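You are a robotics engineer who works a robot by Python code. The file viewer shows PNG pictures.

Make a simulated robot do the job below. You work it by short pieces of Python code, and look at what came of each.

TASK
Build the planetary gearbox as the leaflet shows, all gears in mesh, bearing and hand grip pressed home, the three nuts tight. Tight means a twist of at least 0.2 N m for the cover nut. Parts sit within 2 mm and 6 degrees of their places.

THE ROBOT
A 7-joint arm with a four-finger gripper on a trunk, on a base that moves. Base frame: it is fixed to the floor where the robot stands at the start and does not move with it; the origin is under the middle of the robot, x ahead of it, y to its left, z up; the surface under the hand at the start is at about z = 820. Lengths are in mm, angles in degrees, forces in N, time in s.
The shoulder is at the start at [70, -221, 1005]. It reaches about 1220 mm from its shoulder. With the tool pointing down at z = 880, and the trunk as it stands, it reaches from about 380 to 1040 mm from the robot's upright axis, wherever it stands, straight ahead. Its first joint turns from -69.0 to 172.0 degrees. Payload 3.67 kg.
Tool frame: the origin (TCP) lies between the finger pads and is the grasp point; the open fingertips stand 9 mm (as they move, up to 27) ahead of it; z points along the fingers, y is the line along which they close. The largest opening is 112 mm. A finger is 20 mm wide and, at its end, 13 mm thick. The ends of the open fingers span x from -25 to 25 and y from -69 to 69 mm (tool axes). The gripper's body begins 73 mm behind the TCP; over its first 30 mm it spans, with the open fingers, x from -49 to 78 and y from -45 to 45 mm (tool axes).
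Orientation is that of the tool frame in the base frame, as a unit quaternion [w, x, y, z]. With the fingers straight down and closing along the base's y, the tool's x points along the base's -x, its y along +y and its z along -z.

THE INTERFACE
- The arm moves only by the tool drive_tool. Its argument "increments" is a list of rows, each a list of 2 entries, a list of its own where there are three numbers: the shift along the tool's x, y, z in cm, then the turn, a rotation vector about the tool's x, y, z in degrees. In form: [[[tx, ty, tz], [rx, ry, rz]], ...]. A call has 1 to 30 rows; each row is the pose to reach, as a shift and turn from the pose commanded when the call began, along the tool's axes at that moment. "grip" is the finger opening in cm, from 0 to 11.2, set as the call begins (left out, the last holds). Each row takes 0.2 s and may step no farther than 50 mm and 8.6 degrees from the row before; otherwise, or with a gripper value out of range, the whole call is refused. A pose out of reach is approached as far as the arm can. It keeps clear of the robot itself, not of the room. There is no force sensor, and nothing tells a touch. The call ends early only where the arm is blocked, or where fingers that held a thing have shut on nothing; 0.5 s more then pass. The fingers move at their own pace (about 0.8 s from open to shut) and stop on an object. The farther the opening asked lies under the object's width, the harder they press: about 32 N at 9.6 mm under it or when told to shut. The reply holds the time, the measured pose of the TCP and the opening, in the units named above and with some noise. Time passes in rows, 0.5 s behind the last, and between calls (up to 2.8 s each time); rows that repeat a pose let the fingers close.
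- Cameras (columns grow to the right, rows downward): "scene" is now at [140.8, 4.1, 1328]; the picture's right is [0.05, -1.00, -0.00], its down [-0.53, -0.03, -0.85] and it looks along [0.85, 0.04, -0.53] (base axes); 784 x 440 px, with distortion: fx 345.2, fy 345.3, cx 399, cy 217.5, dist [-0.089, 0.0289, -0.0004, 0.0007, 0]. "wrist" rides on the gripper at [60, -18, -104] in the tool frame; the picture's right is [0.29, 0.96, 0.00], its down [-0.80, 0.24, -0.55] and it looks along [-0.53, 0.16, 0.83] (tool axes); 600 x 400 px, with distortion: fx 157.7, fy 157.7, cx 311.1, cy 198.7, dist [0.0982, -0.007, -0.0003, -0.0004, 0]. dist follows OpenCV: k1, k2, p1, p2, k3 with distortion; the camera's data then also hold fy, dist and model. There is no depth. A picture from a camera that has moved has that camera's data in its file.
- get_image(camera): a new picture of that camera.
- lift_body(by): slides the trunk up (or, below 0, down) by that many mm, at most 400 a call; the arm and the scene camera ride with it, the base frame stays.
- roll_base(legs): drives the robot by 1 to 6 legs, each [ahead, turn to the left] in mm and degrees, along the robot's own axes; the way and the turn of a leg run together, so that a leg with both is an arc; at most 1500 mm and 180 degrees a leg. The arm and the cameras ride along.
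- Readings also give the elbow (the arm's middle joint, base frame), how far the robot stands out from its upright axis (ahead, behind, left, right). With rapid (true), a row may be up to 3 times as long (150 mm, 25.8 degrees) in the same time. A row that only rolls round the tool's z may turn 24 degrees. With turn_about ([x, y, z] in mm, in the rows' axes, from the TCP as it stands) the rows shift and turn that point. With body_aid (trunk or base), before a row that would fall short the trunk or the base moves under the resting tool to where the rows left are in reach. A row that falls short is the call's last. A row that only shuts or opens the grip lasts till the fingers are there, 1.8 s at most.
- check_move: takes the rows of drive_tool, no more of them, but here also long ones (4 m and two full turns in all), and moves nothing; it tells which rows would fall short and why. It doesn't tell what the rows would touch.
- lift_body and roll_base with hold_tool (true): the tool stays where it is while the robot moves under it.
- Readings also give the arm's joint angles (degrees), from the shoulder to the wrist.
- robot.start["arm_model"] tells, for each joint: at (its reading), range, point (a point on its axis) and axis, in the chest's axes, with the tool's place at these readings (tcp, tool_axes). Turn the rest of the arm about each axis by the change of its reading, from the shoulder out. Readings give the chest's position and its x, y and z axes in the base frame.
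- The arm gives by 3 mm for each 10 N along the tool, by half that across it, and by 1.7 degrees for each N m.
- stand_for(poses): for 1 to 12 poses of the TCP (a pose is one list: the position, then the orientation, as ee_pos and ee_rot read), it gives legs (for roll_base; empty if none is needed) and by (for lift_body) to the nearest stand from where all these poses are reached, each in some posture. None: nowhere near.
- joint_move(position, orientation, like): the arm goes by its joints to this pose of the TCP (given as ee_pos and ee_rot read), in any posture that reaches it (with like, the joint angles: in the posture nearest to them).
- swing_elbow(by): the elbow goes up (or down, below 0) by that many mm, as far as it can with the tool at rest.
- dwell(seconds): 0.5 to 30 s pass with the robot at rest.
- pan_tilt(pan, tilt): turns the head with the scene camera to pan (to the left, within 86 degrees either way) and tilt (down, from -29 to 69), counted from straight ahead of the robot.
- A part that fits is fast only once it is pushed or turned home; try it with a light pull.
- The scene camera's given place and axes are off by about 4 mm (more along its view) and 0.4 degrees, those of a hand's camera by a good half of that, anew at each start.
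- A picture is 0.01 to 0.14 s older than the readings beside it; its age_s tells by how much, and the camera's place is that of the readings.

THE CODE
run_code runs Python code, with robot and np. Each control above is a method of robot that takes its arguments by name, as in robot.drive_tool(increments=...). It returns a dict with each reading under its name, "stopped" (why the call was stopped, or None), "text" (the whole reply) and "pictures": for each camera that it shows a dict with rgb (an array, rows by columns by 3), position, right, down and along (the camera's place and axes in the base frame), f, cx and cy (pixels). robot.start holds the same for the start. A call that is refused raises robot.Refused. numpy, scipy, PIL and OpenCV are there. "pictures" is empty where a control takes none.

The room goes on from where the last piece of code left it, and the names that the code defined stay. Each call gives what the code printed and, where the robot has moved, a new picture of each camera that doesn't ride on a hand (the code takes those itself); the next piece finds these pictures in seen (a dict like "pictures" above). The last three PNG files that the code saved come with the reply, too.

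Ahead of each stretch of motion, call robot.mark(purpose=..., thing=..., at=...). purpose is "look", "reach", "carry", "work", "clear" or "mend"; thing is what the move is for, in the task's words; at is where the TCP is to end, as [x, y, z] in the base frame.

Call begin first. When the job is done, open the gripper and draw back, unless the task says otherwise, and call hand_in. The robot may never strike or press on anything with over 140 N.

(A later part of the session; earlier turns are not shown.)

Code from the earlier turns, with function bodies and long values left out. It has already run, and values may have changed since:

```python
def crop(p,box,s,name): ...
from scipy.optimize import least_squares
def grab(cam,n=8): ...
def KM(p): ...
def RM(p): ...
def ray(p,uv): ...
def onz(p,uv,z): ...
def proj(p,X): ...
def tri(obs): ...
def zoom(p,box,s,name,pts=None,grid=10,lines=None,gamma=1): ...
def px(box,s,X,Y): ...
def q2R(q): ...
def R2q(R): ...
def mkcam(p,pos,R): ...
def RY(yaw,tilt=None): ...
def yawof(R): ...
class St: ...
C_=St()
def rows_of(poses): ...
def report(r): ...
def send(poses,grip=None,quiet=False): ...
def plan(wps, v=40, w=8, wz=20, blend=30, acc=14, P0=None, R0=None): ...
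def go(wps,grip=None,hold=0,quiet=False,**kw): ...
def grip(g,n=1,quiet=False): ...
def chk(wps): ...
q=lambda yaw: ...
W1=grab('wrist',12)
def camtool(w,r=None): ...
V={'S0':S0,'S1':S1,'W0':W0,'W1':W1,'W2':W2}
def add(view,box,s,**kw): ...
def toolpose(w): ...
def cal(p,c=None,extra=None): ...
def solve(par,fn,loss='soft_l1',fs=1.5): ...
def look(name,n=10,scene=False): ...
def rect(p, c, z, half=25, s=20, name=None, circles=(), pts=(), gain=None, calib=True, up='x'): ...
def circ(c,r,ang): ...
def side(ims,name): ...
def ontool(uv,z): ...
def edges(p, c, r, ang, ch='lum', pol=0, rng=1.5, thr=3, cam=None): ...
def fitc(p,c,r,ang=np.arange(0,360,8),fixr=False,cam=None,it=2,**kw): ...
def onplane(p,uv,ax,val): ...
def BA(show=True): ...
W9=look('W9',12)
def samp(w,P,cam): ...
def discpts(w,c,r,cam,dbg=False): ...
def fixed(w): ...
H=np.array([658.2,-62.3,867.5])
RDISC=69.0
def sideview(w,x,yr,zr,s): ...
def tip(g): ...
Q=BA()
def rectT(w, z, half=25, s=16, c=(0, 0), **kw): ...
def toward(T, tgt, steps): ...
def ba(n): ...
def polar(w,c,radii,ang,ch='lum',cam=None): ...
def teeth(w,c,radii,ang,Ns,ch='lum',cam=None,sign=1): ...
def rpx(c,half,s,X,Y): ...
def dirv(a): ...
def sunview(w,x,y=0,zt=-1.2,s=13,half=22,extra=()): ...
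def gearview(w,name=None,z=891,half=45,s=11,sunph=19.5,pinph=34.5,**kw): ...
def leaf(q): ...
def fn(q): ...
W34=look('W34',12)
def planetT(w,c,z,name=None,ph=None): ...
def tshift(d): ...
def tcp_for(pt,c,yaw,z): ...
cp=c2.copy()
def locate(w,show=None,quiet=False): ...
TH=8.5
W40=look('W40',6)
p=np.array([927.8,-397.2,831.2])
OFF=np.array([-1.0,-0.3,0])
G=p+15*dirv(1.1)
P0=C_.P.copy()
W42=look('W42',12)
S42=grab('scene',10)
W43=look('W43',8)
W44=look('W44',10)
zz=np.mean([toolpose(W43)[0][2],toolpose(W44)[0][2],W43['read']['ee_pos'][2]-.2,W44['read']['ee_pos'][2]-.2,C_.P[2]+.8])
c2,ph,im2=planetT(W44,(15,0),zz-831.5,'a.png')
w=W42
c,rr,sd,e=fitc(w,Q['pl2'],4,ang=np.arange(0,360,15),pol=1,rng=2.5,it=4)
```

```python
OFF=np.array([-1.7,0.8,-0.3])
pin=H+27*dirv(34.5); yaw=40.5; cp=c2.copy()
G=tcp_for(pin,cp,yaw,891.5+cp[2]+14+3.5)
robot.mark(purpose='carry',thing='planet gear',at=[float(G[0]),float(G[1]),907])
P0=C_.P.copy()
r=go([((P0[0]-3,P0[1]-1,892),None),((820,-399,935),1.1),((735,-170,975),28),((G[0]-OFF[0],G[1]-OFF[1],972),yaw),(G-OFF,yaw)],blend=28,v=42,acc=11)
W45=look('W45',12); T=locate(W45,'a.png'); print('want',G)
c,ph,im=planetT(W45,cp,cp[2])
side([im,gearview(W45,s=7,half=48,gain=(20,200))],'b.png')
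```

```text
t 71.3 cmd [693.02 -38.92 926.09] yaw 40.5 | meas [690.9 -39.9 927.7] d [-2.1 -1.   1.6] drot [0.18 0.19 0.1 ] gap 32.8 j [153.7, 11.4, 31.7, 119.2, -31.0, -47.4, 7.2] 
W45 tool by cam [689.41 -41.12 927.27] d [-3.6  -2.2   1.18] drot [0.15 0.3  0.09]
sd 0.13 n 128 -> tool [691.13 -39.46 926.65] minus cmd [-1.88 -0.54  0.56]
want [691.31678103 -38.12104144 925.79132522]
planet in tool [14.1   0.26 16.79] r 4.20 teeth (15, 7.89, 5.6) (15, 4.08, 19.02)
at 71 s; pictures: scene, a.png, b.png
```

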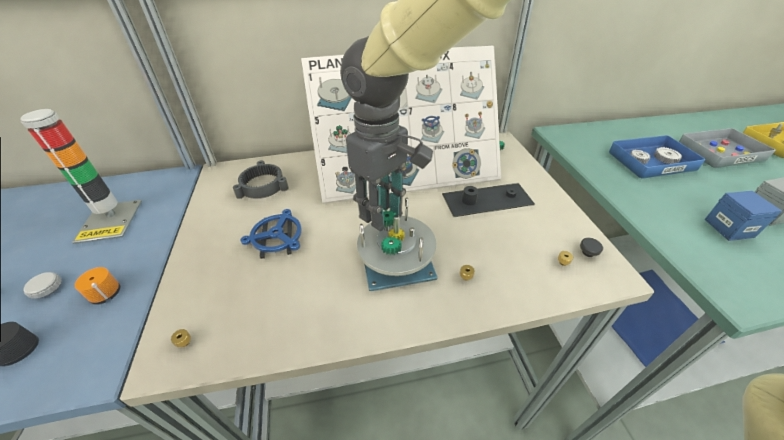

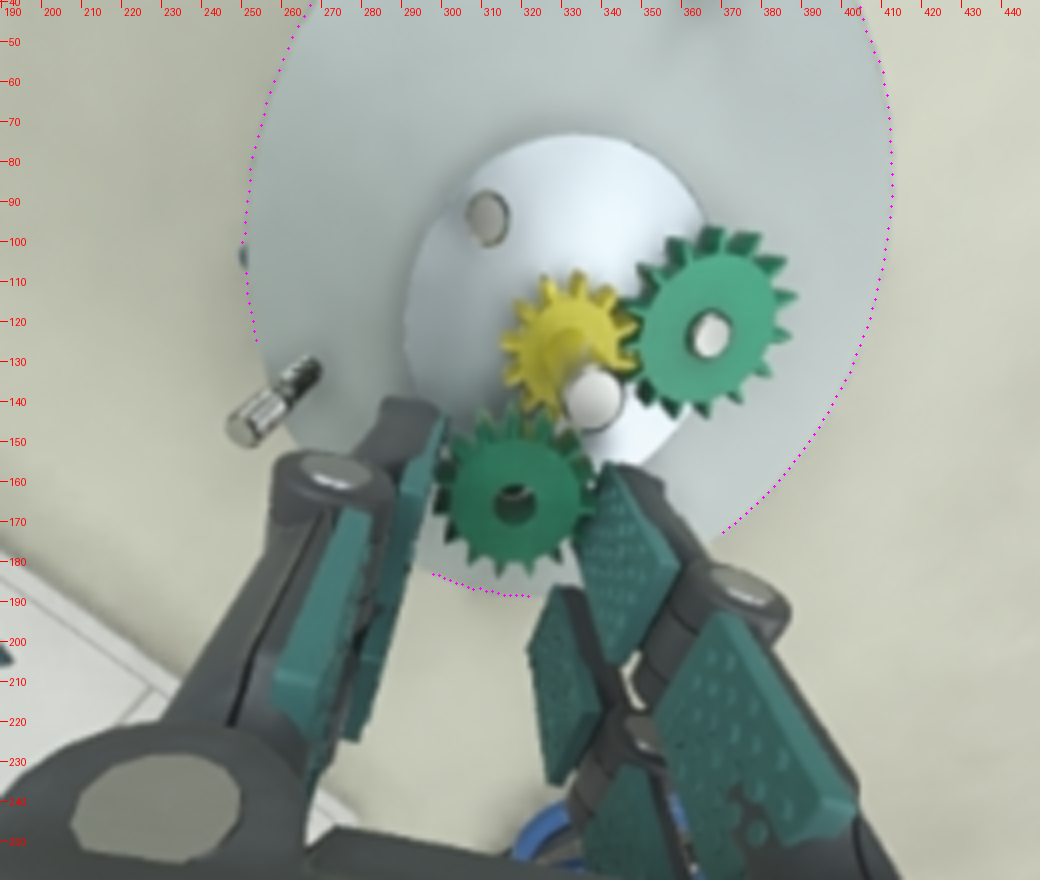

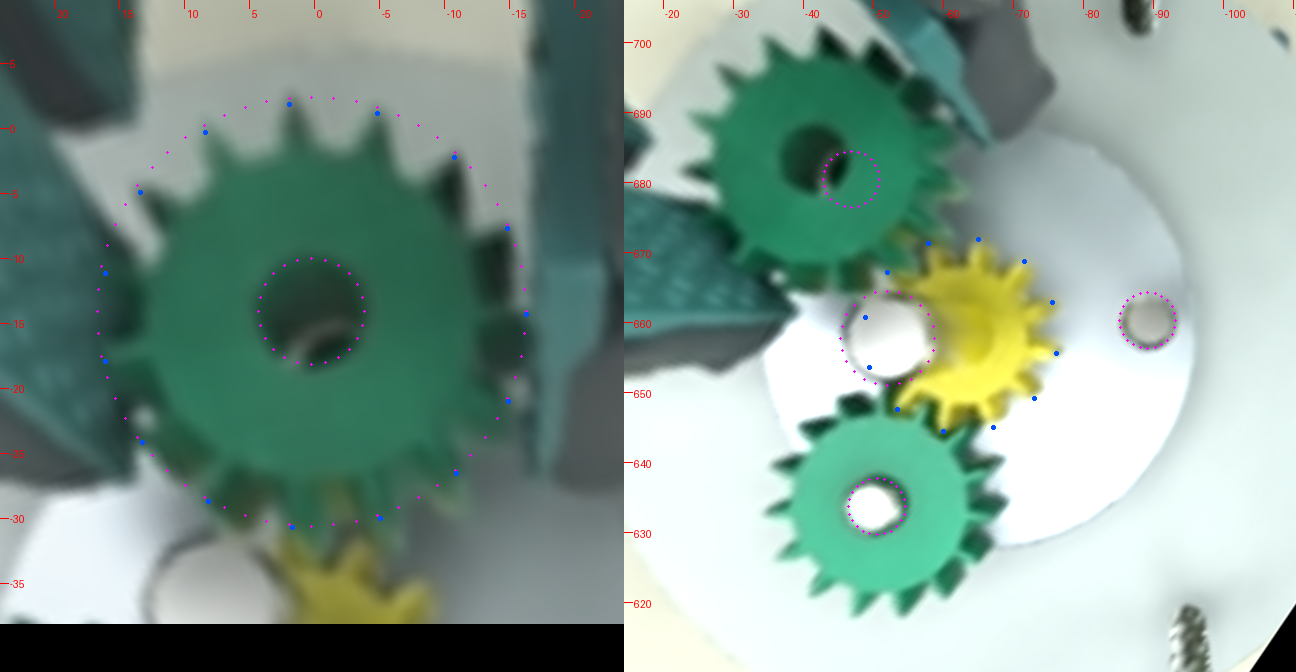

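```python
def seat_planet(T,G,cp,tag):
    zb=cp[2]+14
    r=send(toward(T,G,[(.9,893.2+zb)]))
    w=look(tag+'a',8); T=locate(w); err=G[:2]-T[:2]; print(err)
    if np.linalg.norm(err)>1.0: return w,T,False
    r=send(toward(T,G,[(.8,891.5+zb),(.8,889.5+zb),(.8,887.5+zb)]))
    w=look(tag+'b',8); T=locate(w); c,ph,im=planetT(w,cp,cp[2])
    if T[2]>888.8+zb or np.linalg.norm(c-cp)>.6: return w,T,False
    r=send(toward(T,G,[(.4,883+zb),(.4,879+zb),(.4,876+zb)]))
    w=look(tag+'c',8); T=locate(w)
    return w,T,T[2]<877.5+zb
w,T,ok=seat_planet(T,G,cp,'W46'); print(ok)
side([rectT(w,cp[2],24,13,c=cp[:2],circles=[(*cp,4.1),(*cp,16.5)]),gearview(w,s=7,half=48,gain=(20,230))],'b.png')
```

```text
t 71.8 cmd [693.18 -37.72 923.43] yaw 40.5 | meas [692.  -38.5 924.6] d [-1.2 -0.8  1.2] drot [0.07 0.15 0.1 ] gap 32.8 j [153.5, 11.0, 31.7, 119.2, -31.1, -47.1, 7.3] 
W46a tool by cam [691.19 -38.41 923.92] d [-2.   -0.69  0.5 ] drot [ 0.08  0.25 -0.01]
sd 0.16 n 127 -> tool [691.59 -37.41 923.45] minus cmd [-1.59  0.3   0.03]
[-0.27187392 -0.71011542]
t 72.7 cmd [692.96 -38.28 918.27] yaw 40.5 | meas [691.1 -39.  918.6] d [-1.9 -0.7  0.3] drot [0.07 0.15 0.1 ] gap 32.8 j [153.1, 10.9, 31.4, 119.4, -31.3, -46.4, 7.4] 
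W46b tool by cam [691.14 -39.51 918.53] d [-1.82 -1.22  0.26] drot [ 0.14  0.17 -0.01]
sd 0.15 n 126 -> tool [692.02 -38.25 917.91] minus cmd [-0.95  0.04 -0.35]
planet in tool [14.1   0.27 16.79] r 4.20 teeth (15, 8.38, 5.64) (15, 3.1, 11.18)
t 73.8 cmd [692.69 -38.23 907.14] yaw 40.5 | meas [691.2 -37.8 908.3] d [-1.5  0.4  1.2] drot [0.07 0.15 0.1 ] gap 32.8 j [152.5, 10.3, 31.0, 119.7, -31.6, -45.2, 7.6] 
W46c tool by cam [692.33 -39.86 907.53] d [-0.35 -1.63  0.39] drot [0.08 0.24 0.07]
sd 0.11 n 116 -> tool [691.66 -37.97 907.47] minus cmd [-1.03  0.26  0.33]
True
at 74 s; pictures: scene, b.png
```

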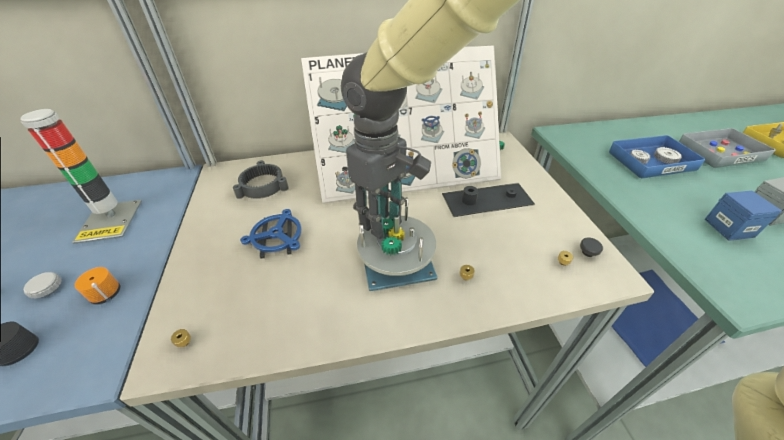

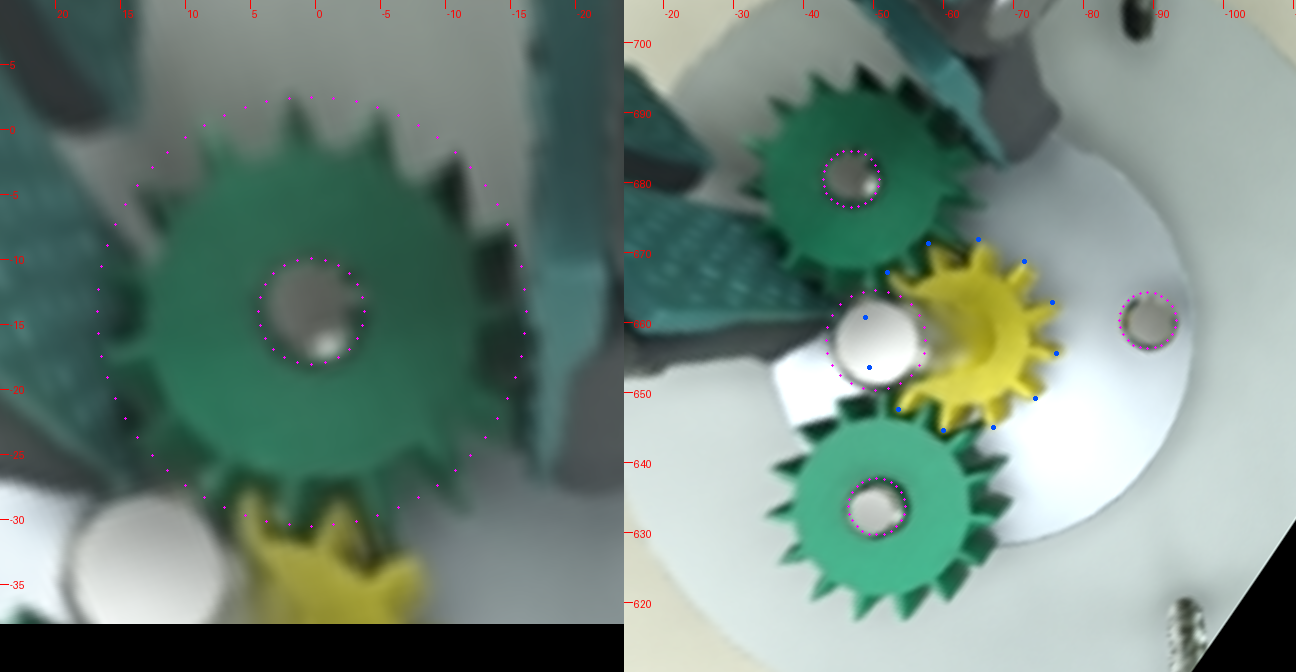

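```python
p=np.array([1022.2,-390.4,831.2]); OFF=np.array([-1.0,0,0])
G2=p-15*dirv(82.1); G2[2]=873
P0=C_.P.copy()
wps=[((P0[0],P0[1],978),40.5),((750,-215,972),62),((825,-414,930),82.1),((G2[0]-8,G2[1]-4,897),82.1),(G2-OFF,82.1)]
rr=robot.check_move(increments=rows_of([(np.array(a,float),RY(b)) for a,b in wps+[(G2-[0,0,24],82.1)]])); print(rr['text'])
robot.mark(purpose='clear',thing='planet gear',at=[float(G[0]),float(G[1]),965])
r=grip(43)
if 'every row' in rr['text']:
    G=G2
    robot.mark(purpose='reach',thing='planet gear',at=[float(G[0]),float(G[1]),850])
    r=go(wps,blend=30,v=45)
    W47=look('W47',12); S47=grab('scene',10); V['S47']=S47
    c,ph,im=planetT(W47,(-15,0),toolpose(W47)[0][2]-831.4,'a.png')
    zoom(W47,(0,0,600,400),2,'b.png',grid=50)
    zoom(S47,(365,200,435,265),12,'c.png')
```

```text
every row is in reach
t 74.6 cmd [692.69 -38.23 907.14] yaw 40.5 | meas [691.  -37.4 908.4] d [-1.7  0.8  1.3] drot [ 0.19 -0.18 -0.  ] gap 43.2 j [152.6, 10.2, 31.0, 119.9, -31.7, -44.8, 7.8] 
t 79.0 cmd [1021.14 -405.26  873.  ] yaw 82.1 | meas [1020.8 -405.5  872.5] d [-0.3 -0.2 -0.5] drot [ 0.17  0.15 -0.13] gap 43.2 j [123.8, 31.4, 30.9, 67.0, -45.7, -70.6, -69.9] 
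W47 tool by cam [1020.52 -405.12  870.94] d [-0.62  0.14 -2.06] drot [0.1  0.2  0.03]
planet in tool [-16.18   2.37  39.54] r 3.99 teeth (15, 4.64, 6.55) (15, 15.92, 5.32)
at 79 s; pictures: scene, a.png, b.png, c.png
```

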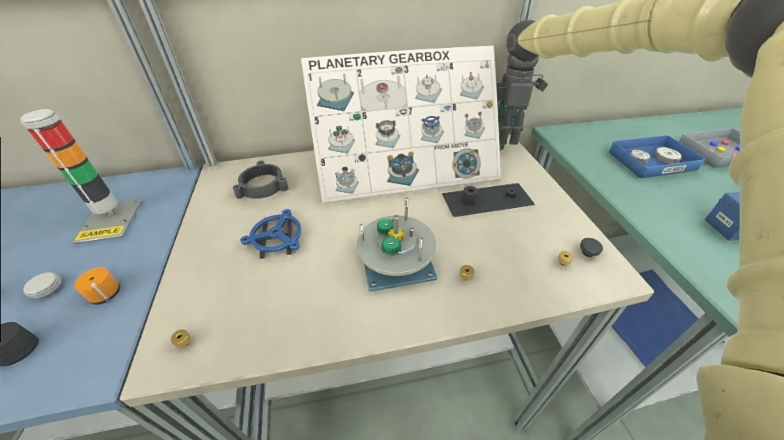

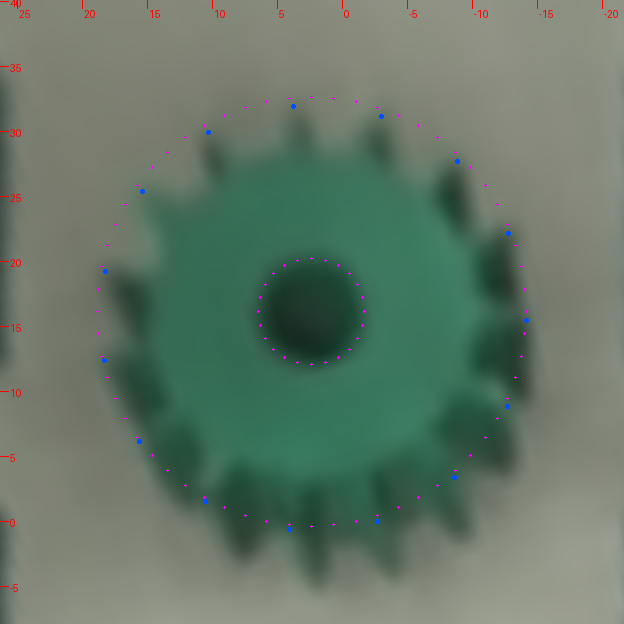

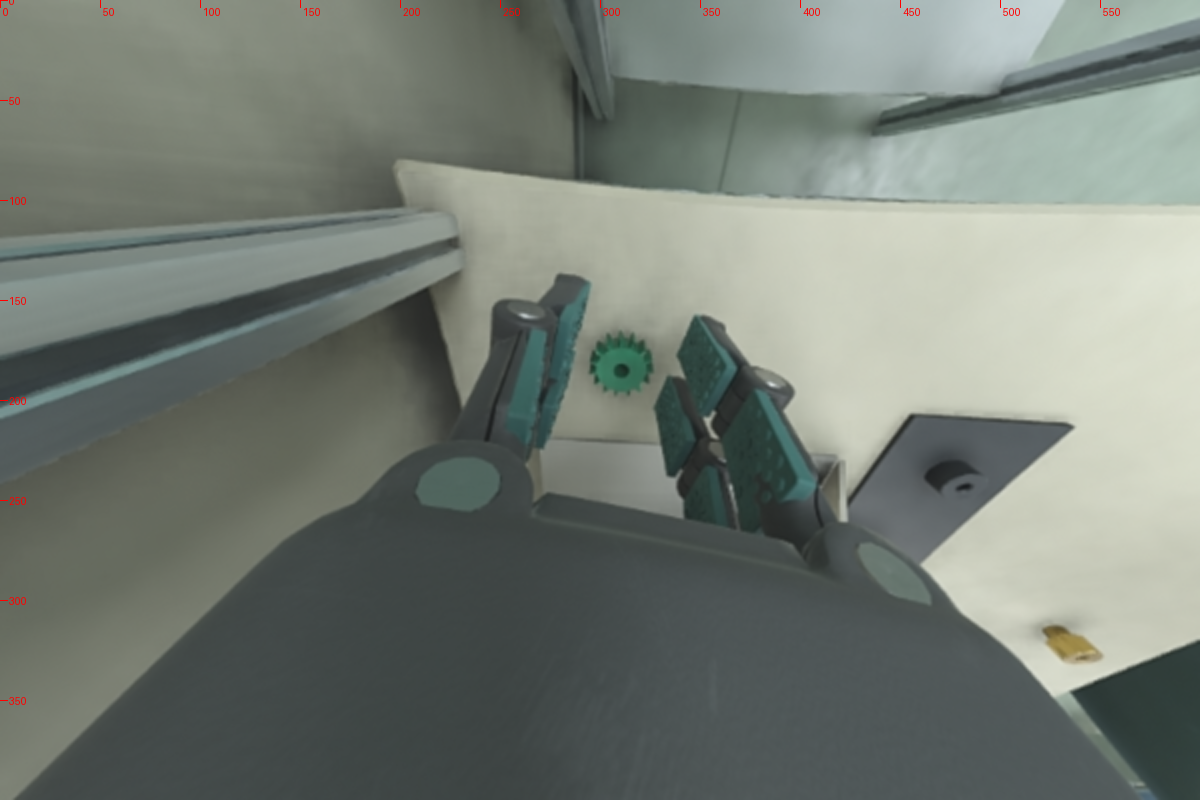

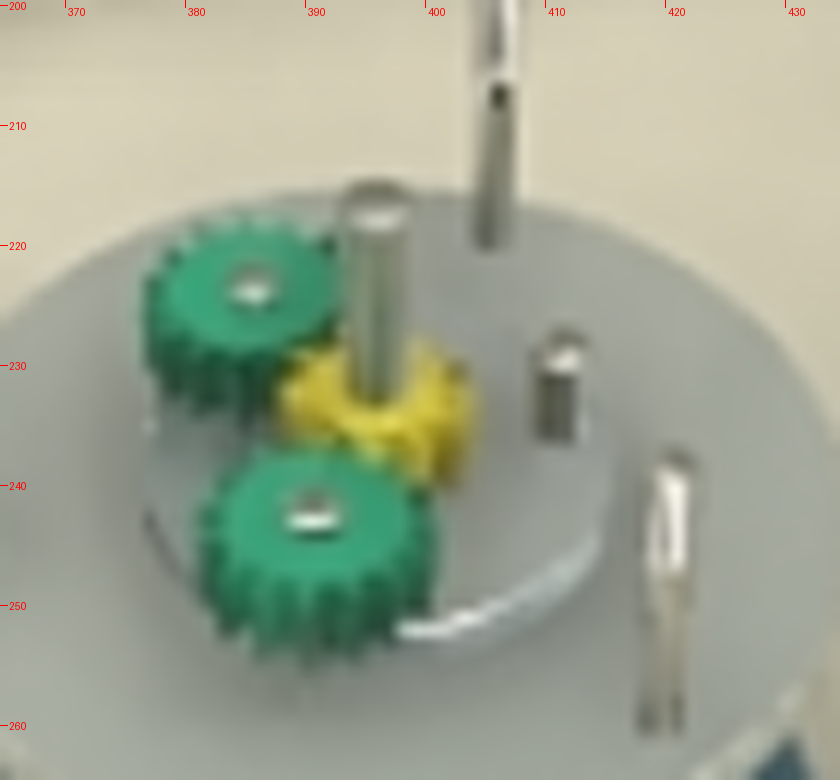

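```python
r=go([(tshift([-1.2,2.1,22.6]),None)],acc=10)
W48=look('W48',8)
r=grip(27,2)
W49=look('W49',10)
zz=np.mean([toolpose(W48)[0][2],toolpose(W49)[0][2],W48['read']['ee_pos'][2]-.2,W49['read']['ee_pos'][2]-.2,C_.P[2]-.8]); print(zz)
c2,ph,im2=planetT(W49,(-15,0),zz-831.5)
if 31.5<r['finger_gap']<34 and abs(ph-6)<2:
    OFF=np.array([-1.6,0.3,0])
    pin=H+27*dirv(274.3); yaw=88.3; cp=c2.copy()
    G=tcp_for(pin,cp,yaw,891.5+cp[2]+14+4)
    robot.mark(purpose='carry',thing='planet gear',at=[float(G[0]),float(G[1]),908])
    P0=C_.P.copy()
    r=go([((P0[0]-3,P0[1]-3,893),None),((825,-414,935),82.1),((705,-200,975),86),((G[0]-OFF[0],G[1]-OFF[1],972),yaw),(G-OFF,yaw)],blend=28,v=42,acc=11)
    W50=look('W50',12); T=locate(W50,'a.png'); print('want',G)
    c,ph,im=planetT(W50,cp,cp[2])
    side([im,gearview(W50,s=7,half=48,gain=(20,200))],'b.png')
else: im2.save('a.png')
```

```text
t 80.0 cmd [1019.22 -403.78  850.4 ] yaw 82.1 | meas [1018.9 -405.2  851.2] d [-0.3 -1.4  0.8] drot [ 0.17  0.15 -0.13] gap 43.2 j [122.9, 31.6, 30.4, 67.9, -45.9, -68.7, -69.5] 
W48 tool by cam [1019.7  -405.15  850.4 ] d [ 0.48 -1.37 -0.  ] drot [ 0.07  0.12 -0.08]
t 80.8 cmd [1019.22 -403.78  850.4 ] yaw 82.1 | meas [1018.5 -405.2  851.2] d [-0.7 -1.4  0.8] drot [ 0.17  0.15 -0.13] gap 33.0 j [122.9, 31.6, 30.3, 68.0, -45.9, -68.7, -69.5] 
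W49 tool by cam [1019.29 -405.09  850.33] d [ 0.07 -1.31 -0.07] drot [ 0.11  0.12 -0.08]
850.4664845095613
planet in tool [-17.7    0.33  18.97] r 4.14 teeth (15, 4.64, 5.94) (15, 11.66, 5.73)
t 85.2 cmd [ 661.63 -107.22  928.47] yaw 88.3 | meas [ 660.5 -108.1  928.5] d [-1.1 -0.9  0. ] drot [0.   0.   0.08] gap 33.0 j [152.6, 25.6, 34.9, 125.7, -46.0, -53.5, -31.6] 
W50 tool by cam [ 660.07 -107.89  928.  ] d [-1.56 -0.67 -0.46] drot [-0.1   0.04  0.04]
sd 0.20 n 47 -> tool [ 659.47 -108.52  929.27] minus cmd [-2.15 -1.29  0.81]
want [ 660.02611548 -106.92193175  928.46648451]
planet in tool [-17.7    0.35  18.97] r 4.09 teeth (15, 6.01, 6.36) (15, 11.09, 5.46)
at 85 s; pictures: scene, a.png, b.png
```

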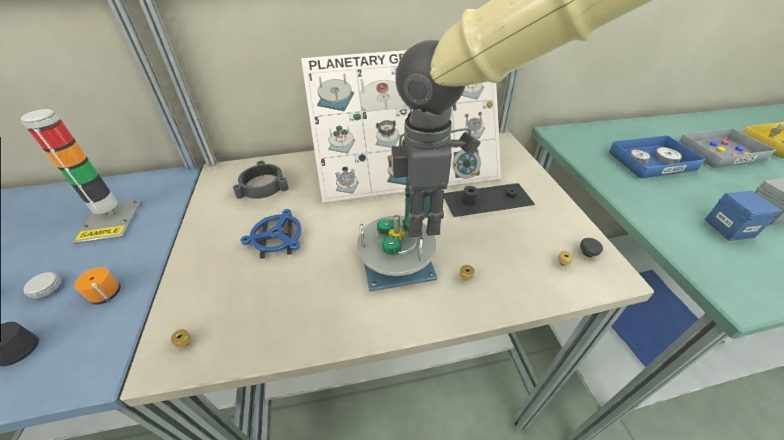

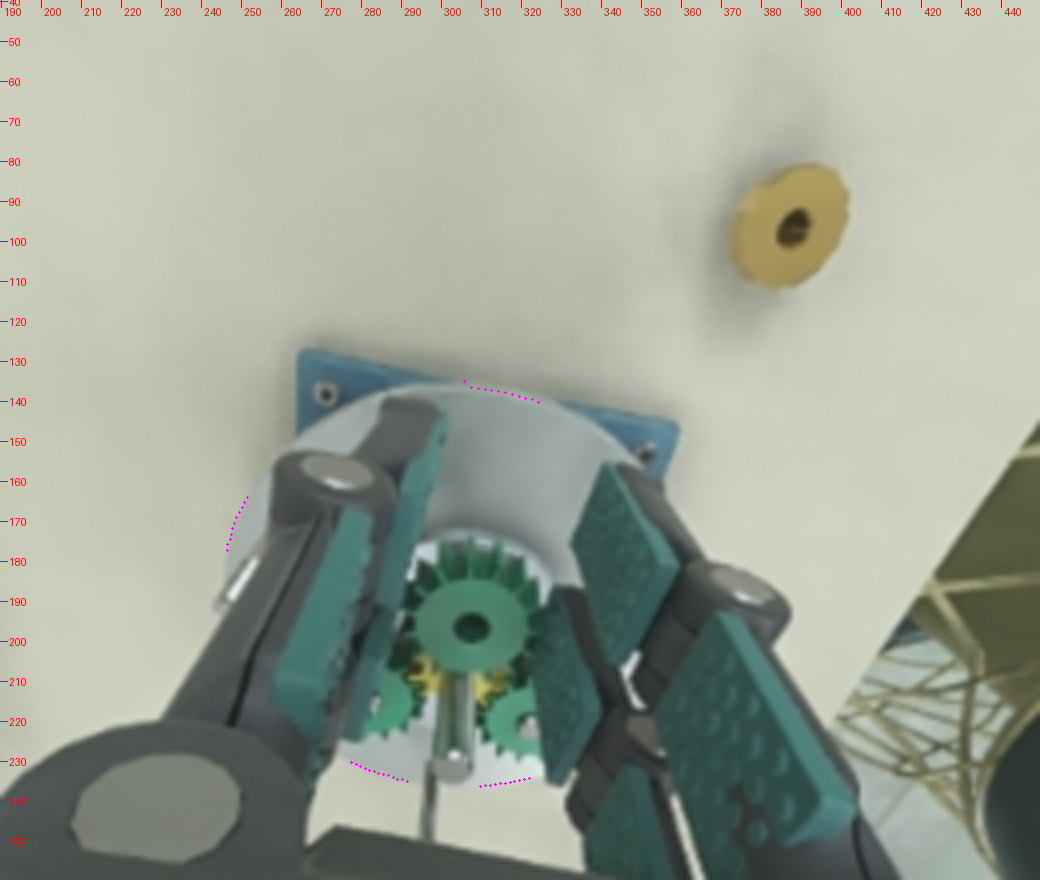

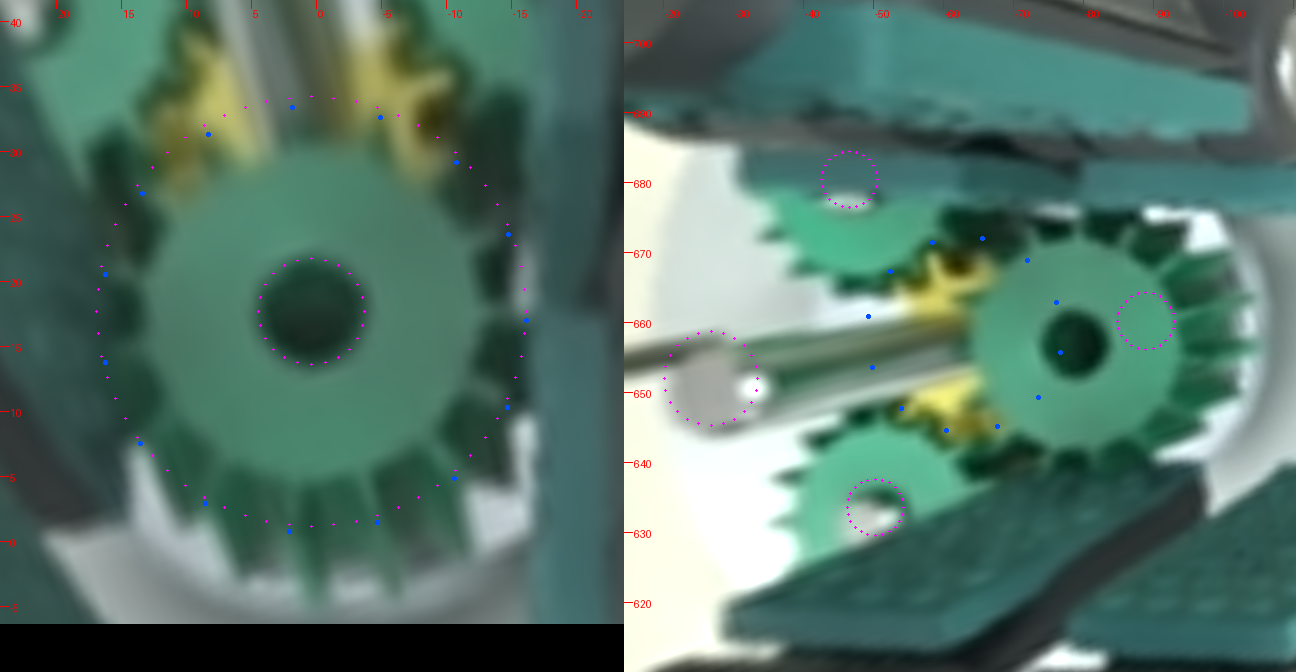

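```python
for n in ('W2','W5'): locate(V[n])
for k,r0 in (('scr_fr',1.7),('nut1',3.8)):
    for n in ('W2','W5','W9','W50'):
        if k=='scr_fr' and n=='W9': continue
        print(k,n,np.round(fitc(fixed(V[n]),Q[k],r0,ang=np.arange(0,360,15),pol=1,rng=1.5,it=5)[0],2))
cam=cal(fixed(W50))
for a in (np.arange(225,262,3),np.arange(280,322,3)):
    e=edges(W50,H-[0,0,TH],69,a,pol=-1,rng=2,cam=cam); print((np.hypot(*(onz(cam,e,H[2]-TH)-H)[:,:2].T)-69).round(2))
rect(fixed(W50),H,H[2],78,7,'a.png',circles=[(*H,69),(H[0],H[1],H[2]-TH,69),(H[0],H[1],872,34)])
```

```text
sd 0.16 n 181 -> tool [ 703.71 -248.63  984.63] minus cmd [-0.3  -0.03  0.21]
sd 0.18 n 167 -> tool [ 693.13 -208.38  937.94] minus cmd [  35.83 -146.18  -12.06]
scr_fr W2 [ 712.32 -108.22  828.51]
scr_fr W5 [ 712.22 -108.57  828.51]
scr_fr W50 [ 711.67 -109.67  828.51]
nut1 W2 [ 602.29 -178.66  836.96]
nut1 W5 [ 602.38 -178.36  836.96]
nut1 W9 [ 602.24 -178.44  836.96]
nut1 W50 [ 600.74 -180.42  836.96]
[1.5  1.95 1.85 1.85 1.9  1.75 1.75 1.4  1.2 ]
[0.8  0.6  0.5  0.75 1.2  1.   1.15 0.95 0.7  0.5  0.35 0.35 0.35 0.6 ]
at 85 s; pictures: a.png
```

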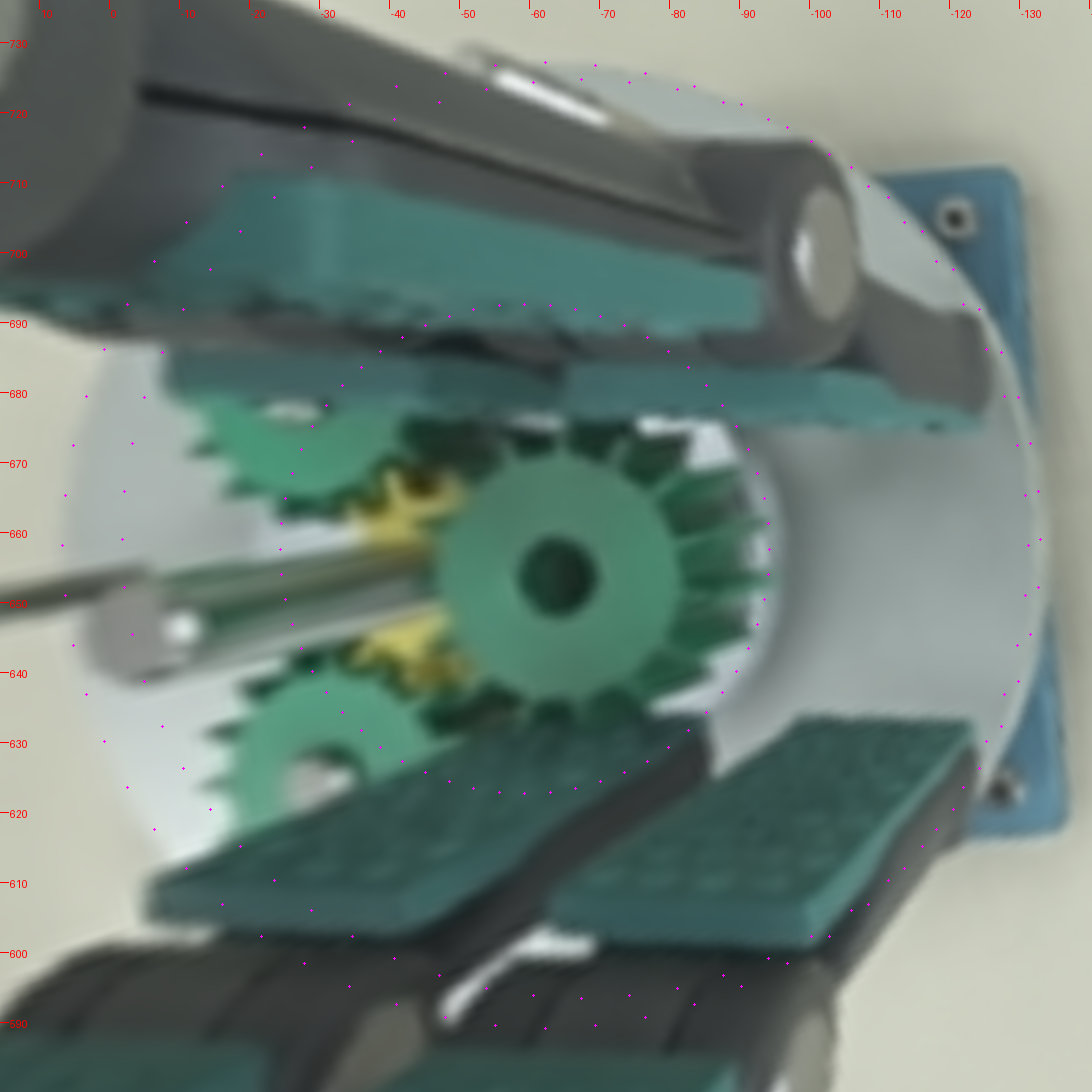

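```python
LM={'scr_fr':(np.array([712.27,-108.4,828.5]),1.7),'nut1':(np.array([602.3,-178.5,836.96]),3.8)}
c=np.mean([fitc(fixed(V[n]),[611.6,-115.7,828.5],1.7,ang=np.arange(0,360,15),pol=1,rng=1.5,it=5)[0] for n in ('W2','W5')],0); print(c)
LM['scr_nr']=(c,1.7)
LM['scr_nl']=(np.r_[2*H[:2]-LM['scr_fr'][0][:2],828.5],1.7); LM['scr_fl']=(np.r_[2*H[:2]-c[:2],828.5],1.7)
print([(np.hypot(*(v[0]-H)[:2]).round(2),np.degrees(np.arctan2(*(v[0]-H)[1::-1])).round(2)) for v in LM.values()])
def locate(w,show=None,quiet=False):
    cam0=cal(w); sh=np.zeros(3); ang=np.arange(0,360,1.5); ca,sa=np.cos(np.radians(ang)),np.sin(np.radians(ang))
    Y=lambda a:((a[:,0]+a[:,1])/2-a[:,2])/a.mean(1).clip(1)
    sm=lambda a,t=6:(np.abs(a-np.roll(a,1))<t)&(np.abs(a-np.roll(a,-1))<t)
    er=lambda a:a&np.roll(a,1)&np.roll(a,-1)
    for it in range(3):
        cam=dict(cam0); cam['position']=cam0['position']+sh
        d=cam['position'][:2]-H[:2]; top=(d[0]*ca+d[1]*sa)<RDISC
        E=[];Z=[];Wt=[]
        for istop,m,z in ((1,top,H[2]),(0,~top,H[2]-TH)):
            c=np.r_[H[:2],z]
            i1=samp(w,circ(c,RDISC-2.6,ang),cam); o1=samp(w,circ(c,RDISC+2.6,ang),cam)
            li,lo=i1.mean(1),o1.mean(1)
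            be=m&(li>110)&(np.abs(Y(i1))<.05)&sm(li)&sm(lo)&(lo>130)&(Y(o1)-Y(i1)>.045)&bool(istop)
            bl=m&(li>115)&(np.abs(Y(i1))<.12)&(Y(o1)<-.15)&(li-lo>15)&sm(li,10)&sm(lo,10)
            be,bl=er(be),er(bl); lum=be&(lo-li>12)
            for mm,ch,pol,wg in ((lum,'lum',1,1),(be&~lum,'yel',1,.6),(bl,'lum',-1,1 if istop else .6)):
                e=edges(w,c,RDISC,ang[mm],ch=ch,pol=pol,rng=2 if it<2 else 1.2,thr=1.5,cam=cam)
                E+=list(e);Z+=[z]*len(e);Wt+=[wg]*len(e)
        E=np.array(E);Z=np.array(Z);Wt=np.array(Wt); D=ray(cam0,E)
        pts=[]
        for k,(P,r0) in LM.items():
            try:
                a8=np.arange(0,360,30.)
                ring=samp(w,circ(P,7 if k.startswith('scr') else 8,a8),cam)
                if (np.mean(Y(ring)<-.12) if k.startswith('scr') else np.mean(Y(ring)>.2))<.7: continue
                c,r,sd,e=fitc(w,P,r0,ang=np.arange(0,360,15),pol=1,rng=1.5,it=4,cam=cam)
                if len(e)>=21 and sd<.35 and abs(r-r0)<.5 and np.linalg.norm(c-P)<3: pts.append((k,P,proj(cam,c)))
            except Exception as ex: pass
        def f(x):
            o=cam0['position']+x; P=o+D*((Z-o[2])/D[:,2])[:,None]
            res=[(np.hypot(P[:,0]-H[0],P[:,1]-H[1])-RDISC)*Wt]
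            for k,Pk,uv in pts:
                dd=ray(cam0,uv)[0]; res.append(((o+dd*(Pk[2]-o[2])/dd[2])-Pk)[:2]*2)
            return np.concatenate(res+[x*.15])
        s=least_squares(f,sh,loss='soft_l1',f_scale=.25); sh=s.x
    w['shift']=sh; T=toolpose(w)[0]+sh; w['T']=T
    if not quiet: print('sd %.2f n %d'%(np.std(s.fun[:len(E)]),len(E)),[k for k,_,_ in pts],(s.fun[len(E):-3]/2).round(2),'-> tool',T.round(2),'minus cmd',(T-w['cmd'][0]).round(2))
    if show: zoom(w,(190,40,450,260),4,show,pts=np.vstack([E]+[p[2] for p in pts]))
    return T
for n in ('W37','W39','W40','W45','W46c'): locate(V[n])
T=locate(W50,'a.png'); print(G)
```

```text
[ 612.05188643 -116.24543125  828.5       ]
[(np.float64(71.05), np.float64(-40.45)), (np.float64(128.95), np.float64(-115.69)), (np.float64(70.99), np.float64(-130.55)), (np.float64(71.05), np.float64(139.55)), (np.float64(70.99), np.float64(49.45))]
sd 0.14 n 48 ['scr_nl'] [ 0.04 -0.1 ] -> tool [620.   -41.21 926.07] minus cmd [-2.33  2.26 -0.93]
sd 0.14 n 45 ['scr_nl'] [0.1  0.04] -> tool [621.55 -43.15 918.94] minus cmd [-1.4   1.43 -0.8 ]
sd 0.14 n 49 ['scr_nl'] [0.21 0.02] -> tool [621.56 -42.87 908.33] minus cmd [-1.13  1.58 -0.17]
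sd 0.13 n 128 [] [] -> tool [691.14 -39.46 926.63] minus cmd [-1.88 -0.54  0.54]
sd 0.11 n 116 [] [] -> tool [691.66 -37.97 907.46] minus cmd [-1.03  0.26  0.31]
sd 0.15 n 36 ['scr_fr', 'nut1'] [-0.11  0.09 -0.1   0.06] -> tool [ 660.26 -106.65  927.52] minus cmd [-1.36  0.57 -0.95]
[ 660.02611548 -106.92193175  928.46648451]
at 85 s; pictures: a.png
```

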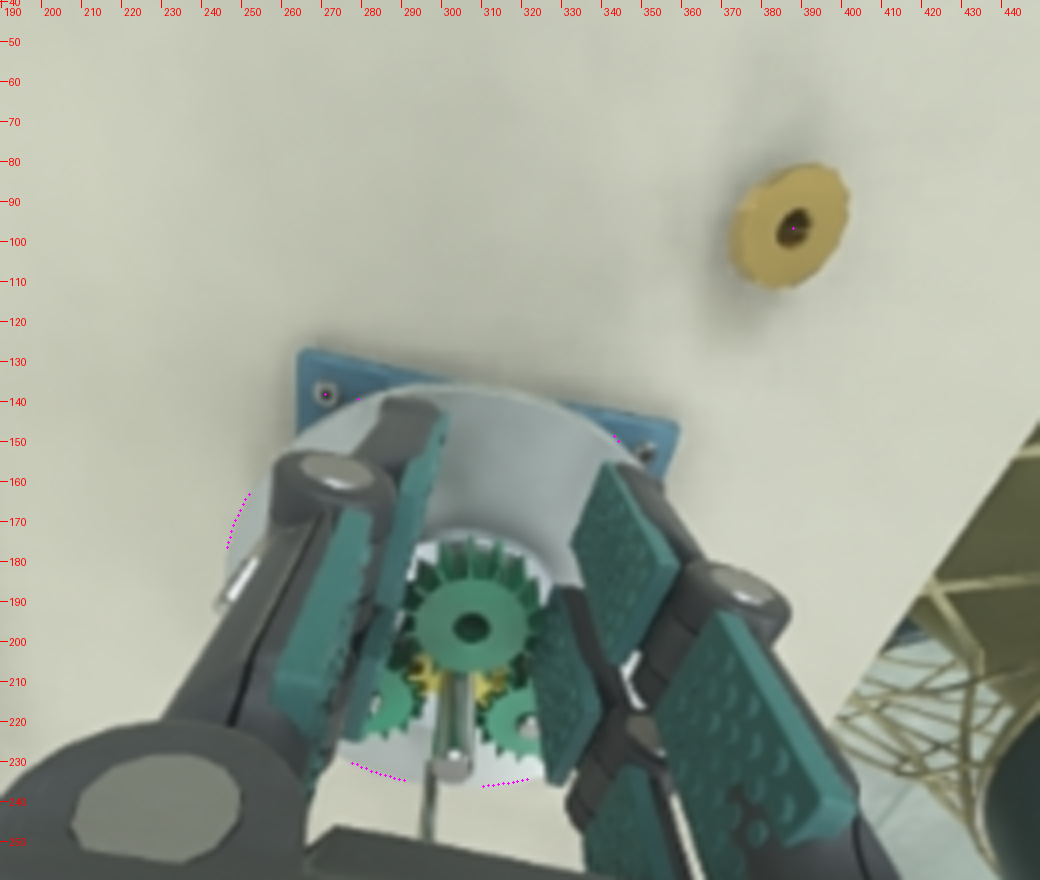

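```python
zb=cp[2]+14
r=send(toward(T,G,[(.8,893+zb),(.8,891.3+zb),(.8,889.5+zb),(.8,887.5+zb)]))
w=look('W51b',8); T=locate(w); c,ph,im=planetT(w,cp,cp[2])
if T[2]<888.8+zb and np.linalg.norm(c-cp)<.6:
    r=send(toward(T,G,[(.4,883+zb),(.4,879+zb),(.4,876+zb)]))
    w=look('W51c',8); T=locate(w)
print(876+zb)
side([rectT(w,cp[2],24,13,c=cp[:2],circles=[(*cp,4.1),(*cp,16.5)]),gearview(w,s=7,half=48,gain=(20,230))],'b.png')
```

```text
t 86.3 cmd [ 661.44 -107.44  921.41] yaw 88.3 | meas [ 660.4 -106.7  920.9] d [-1.   0.7 -0.5] drot [0.   0.   0.08] gap 33.0 j [152.2, 25.3, 34.5, 126.0, -46.5, -52.6, -31.4] 
W51b tool by cam [ 660.23 -107.93  919.63] d [-1.2  -0.5  -1.79] drot [-0.07 -0.02  0.08]
sd 0.14 n 39 ['scr_fr', 'nut1'] [-0.15 -0.09  0.06  0.03] -> tool [ 660.15 -106.95  920.12] minus cmd [-1.29  0.49 -1.29]
planet in tool [-17.69   0.37  18.97] r 4.08 teeth (15, 6.09, 6.31) (15, 16.45, 5.36)
t 87.3 cmd [ 661.39 -107.43  910.26] yaw 88.3 | meas [ 659.4 -106.3  909. ] d [-2.   1.1 -1.3] drot [ 0.16 -0.    0.08] gap 33.0 j [151.1, 25.3, 34.4, 126.3, -47.8, -51.6, -30.4] 
W51c tool by cam [ 661.04 -106.75  909.19] d [-0.35  0.68 -1.06] drot [ 0.19 -0.03  0.01]
sd 0.13 n 43 ['scr_fr', 'nut1'] [-0.21 -0.12  0.09  0.14] -> tool [ 660.38 -106.73  908.59] minus cmd [-1.01  0.7  -1.67]
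908.9664845095613
at 87 s; pictures: scene, b.png
```

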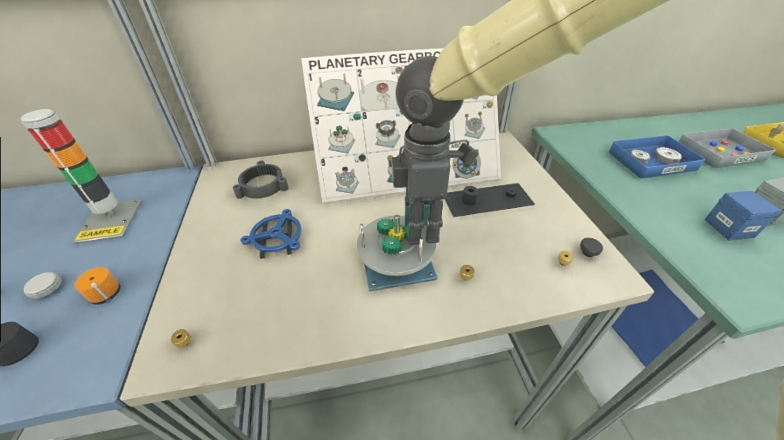

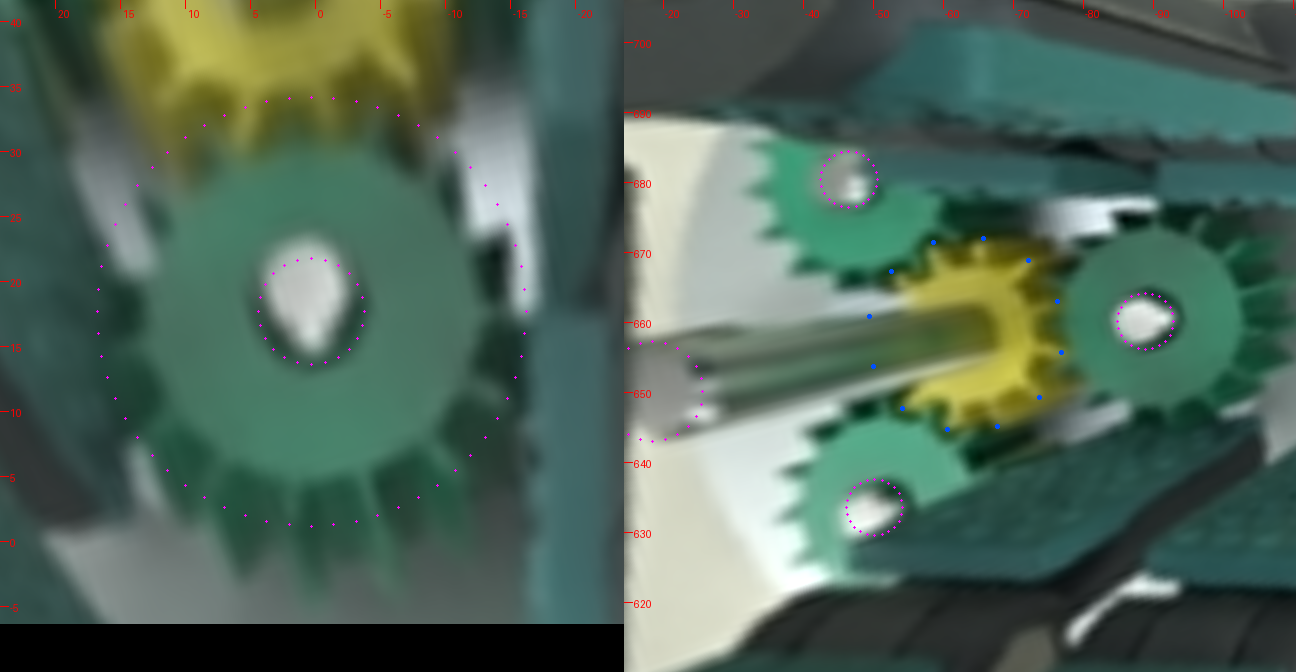

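```python
rc=np.array([929.5,223.4,846.])
def ringmodel(c,ph,R=48.7,re=8,rh=3.6): return [(*c,R),(*c,40)]+[(*p,r) for p in circ(c,58.3,ph+np.array([0,120,240])) for r in (re,rh)]
rect(W34,rc,846,72,7,'a.png',circles=ringmodel(rc,7.6))
E=np.array([Q[k] for k in ('cover_f','cover_l','cover_n')]); cc=E.mean(0); print(cc,np.degrees(np.arctan2(*(E-cc).T[1::-1]))%120,np.hypot(*(E-cc).T[:2]))
side([rect(W34,cc,cc[2],72,4.5,None,circles=ringmodel(cc,104.4)),rect(fixed(W9),cc,cc[2],72,4.5,None,circles=ringmodel(cc,104.4))],'b.png')
zoom(W34,(435,0,600,310),4,'c.png')
```

```text
[750.0172326  166.29334128 833.47158432] [104.25391661 104.59660566 104.43117986] [58.3534288  58.36034173 58.0543514 ]
at 87 s; pictures: a.png, b.png, c.png
```

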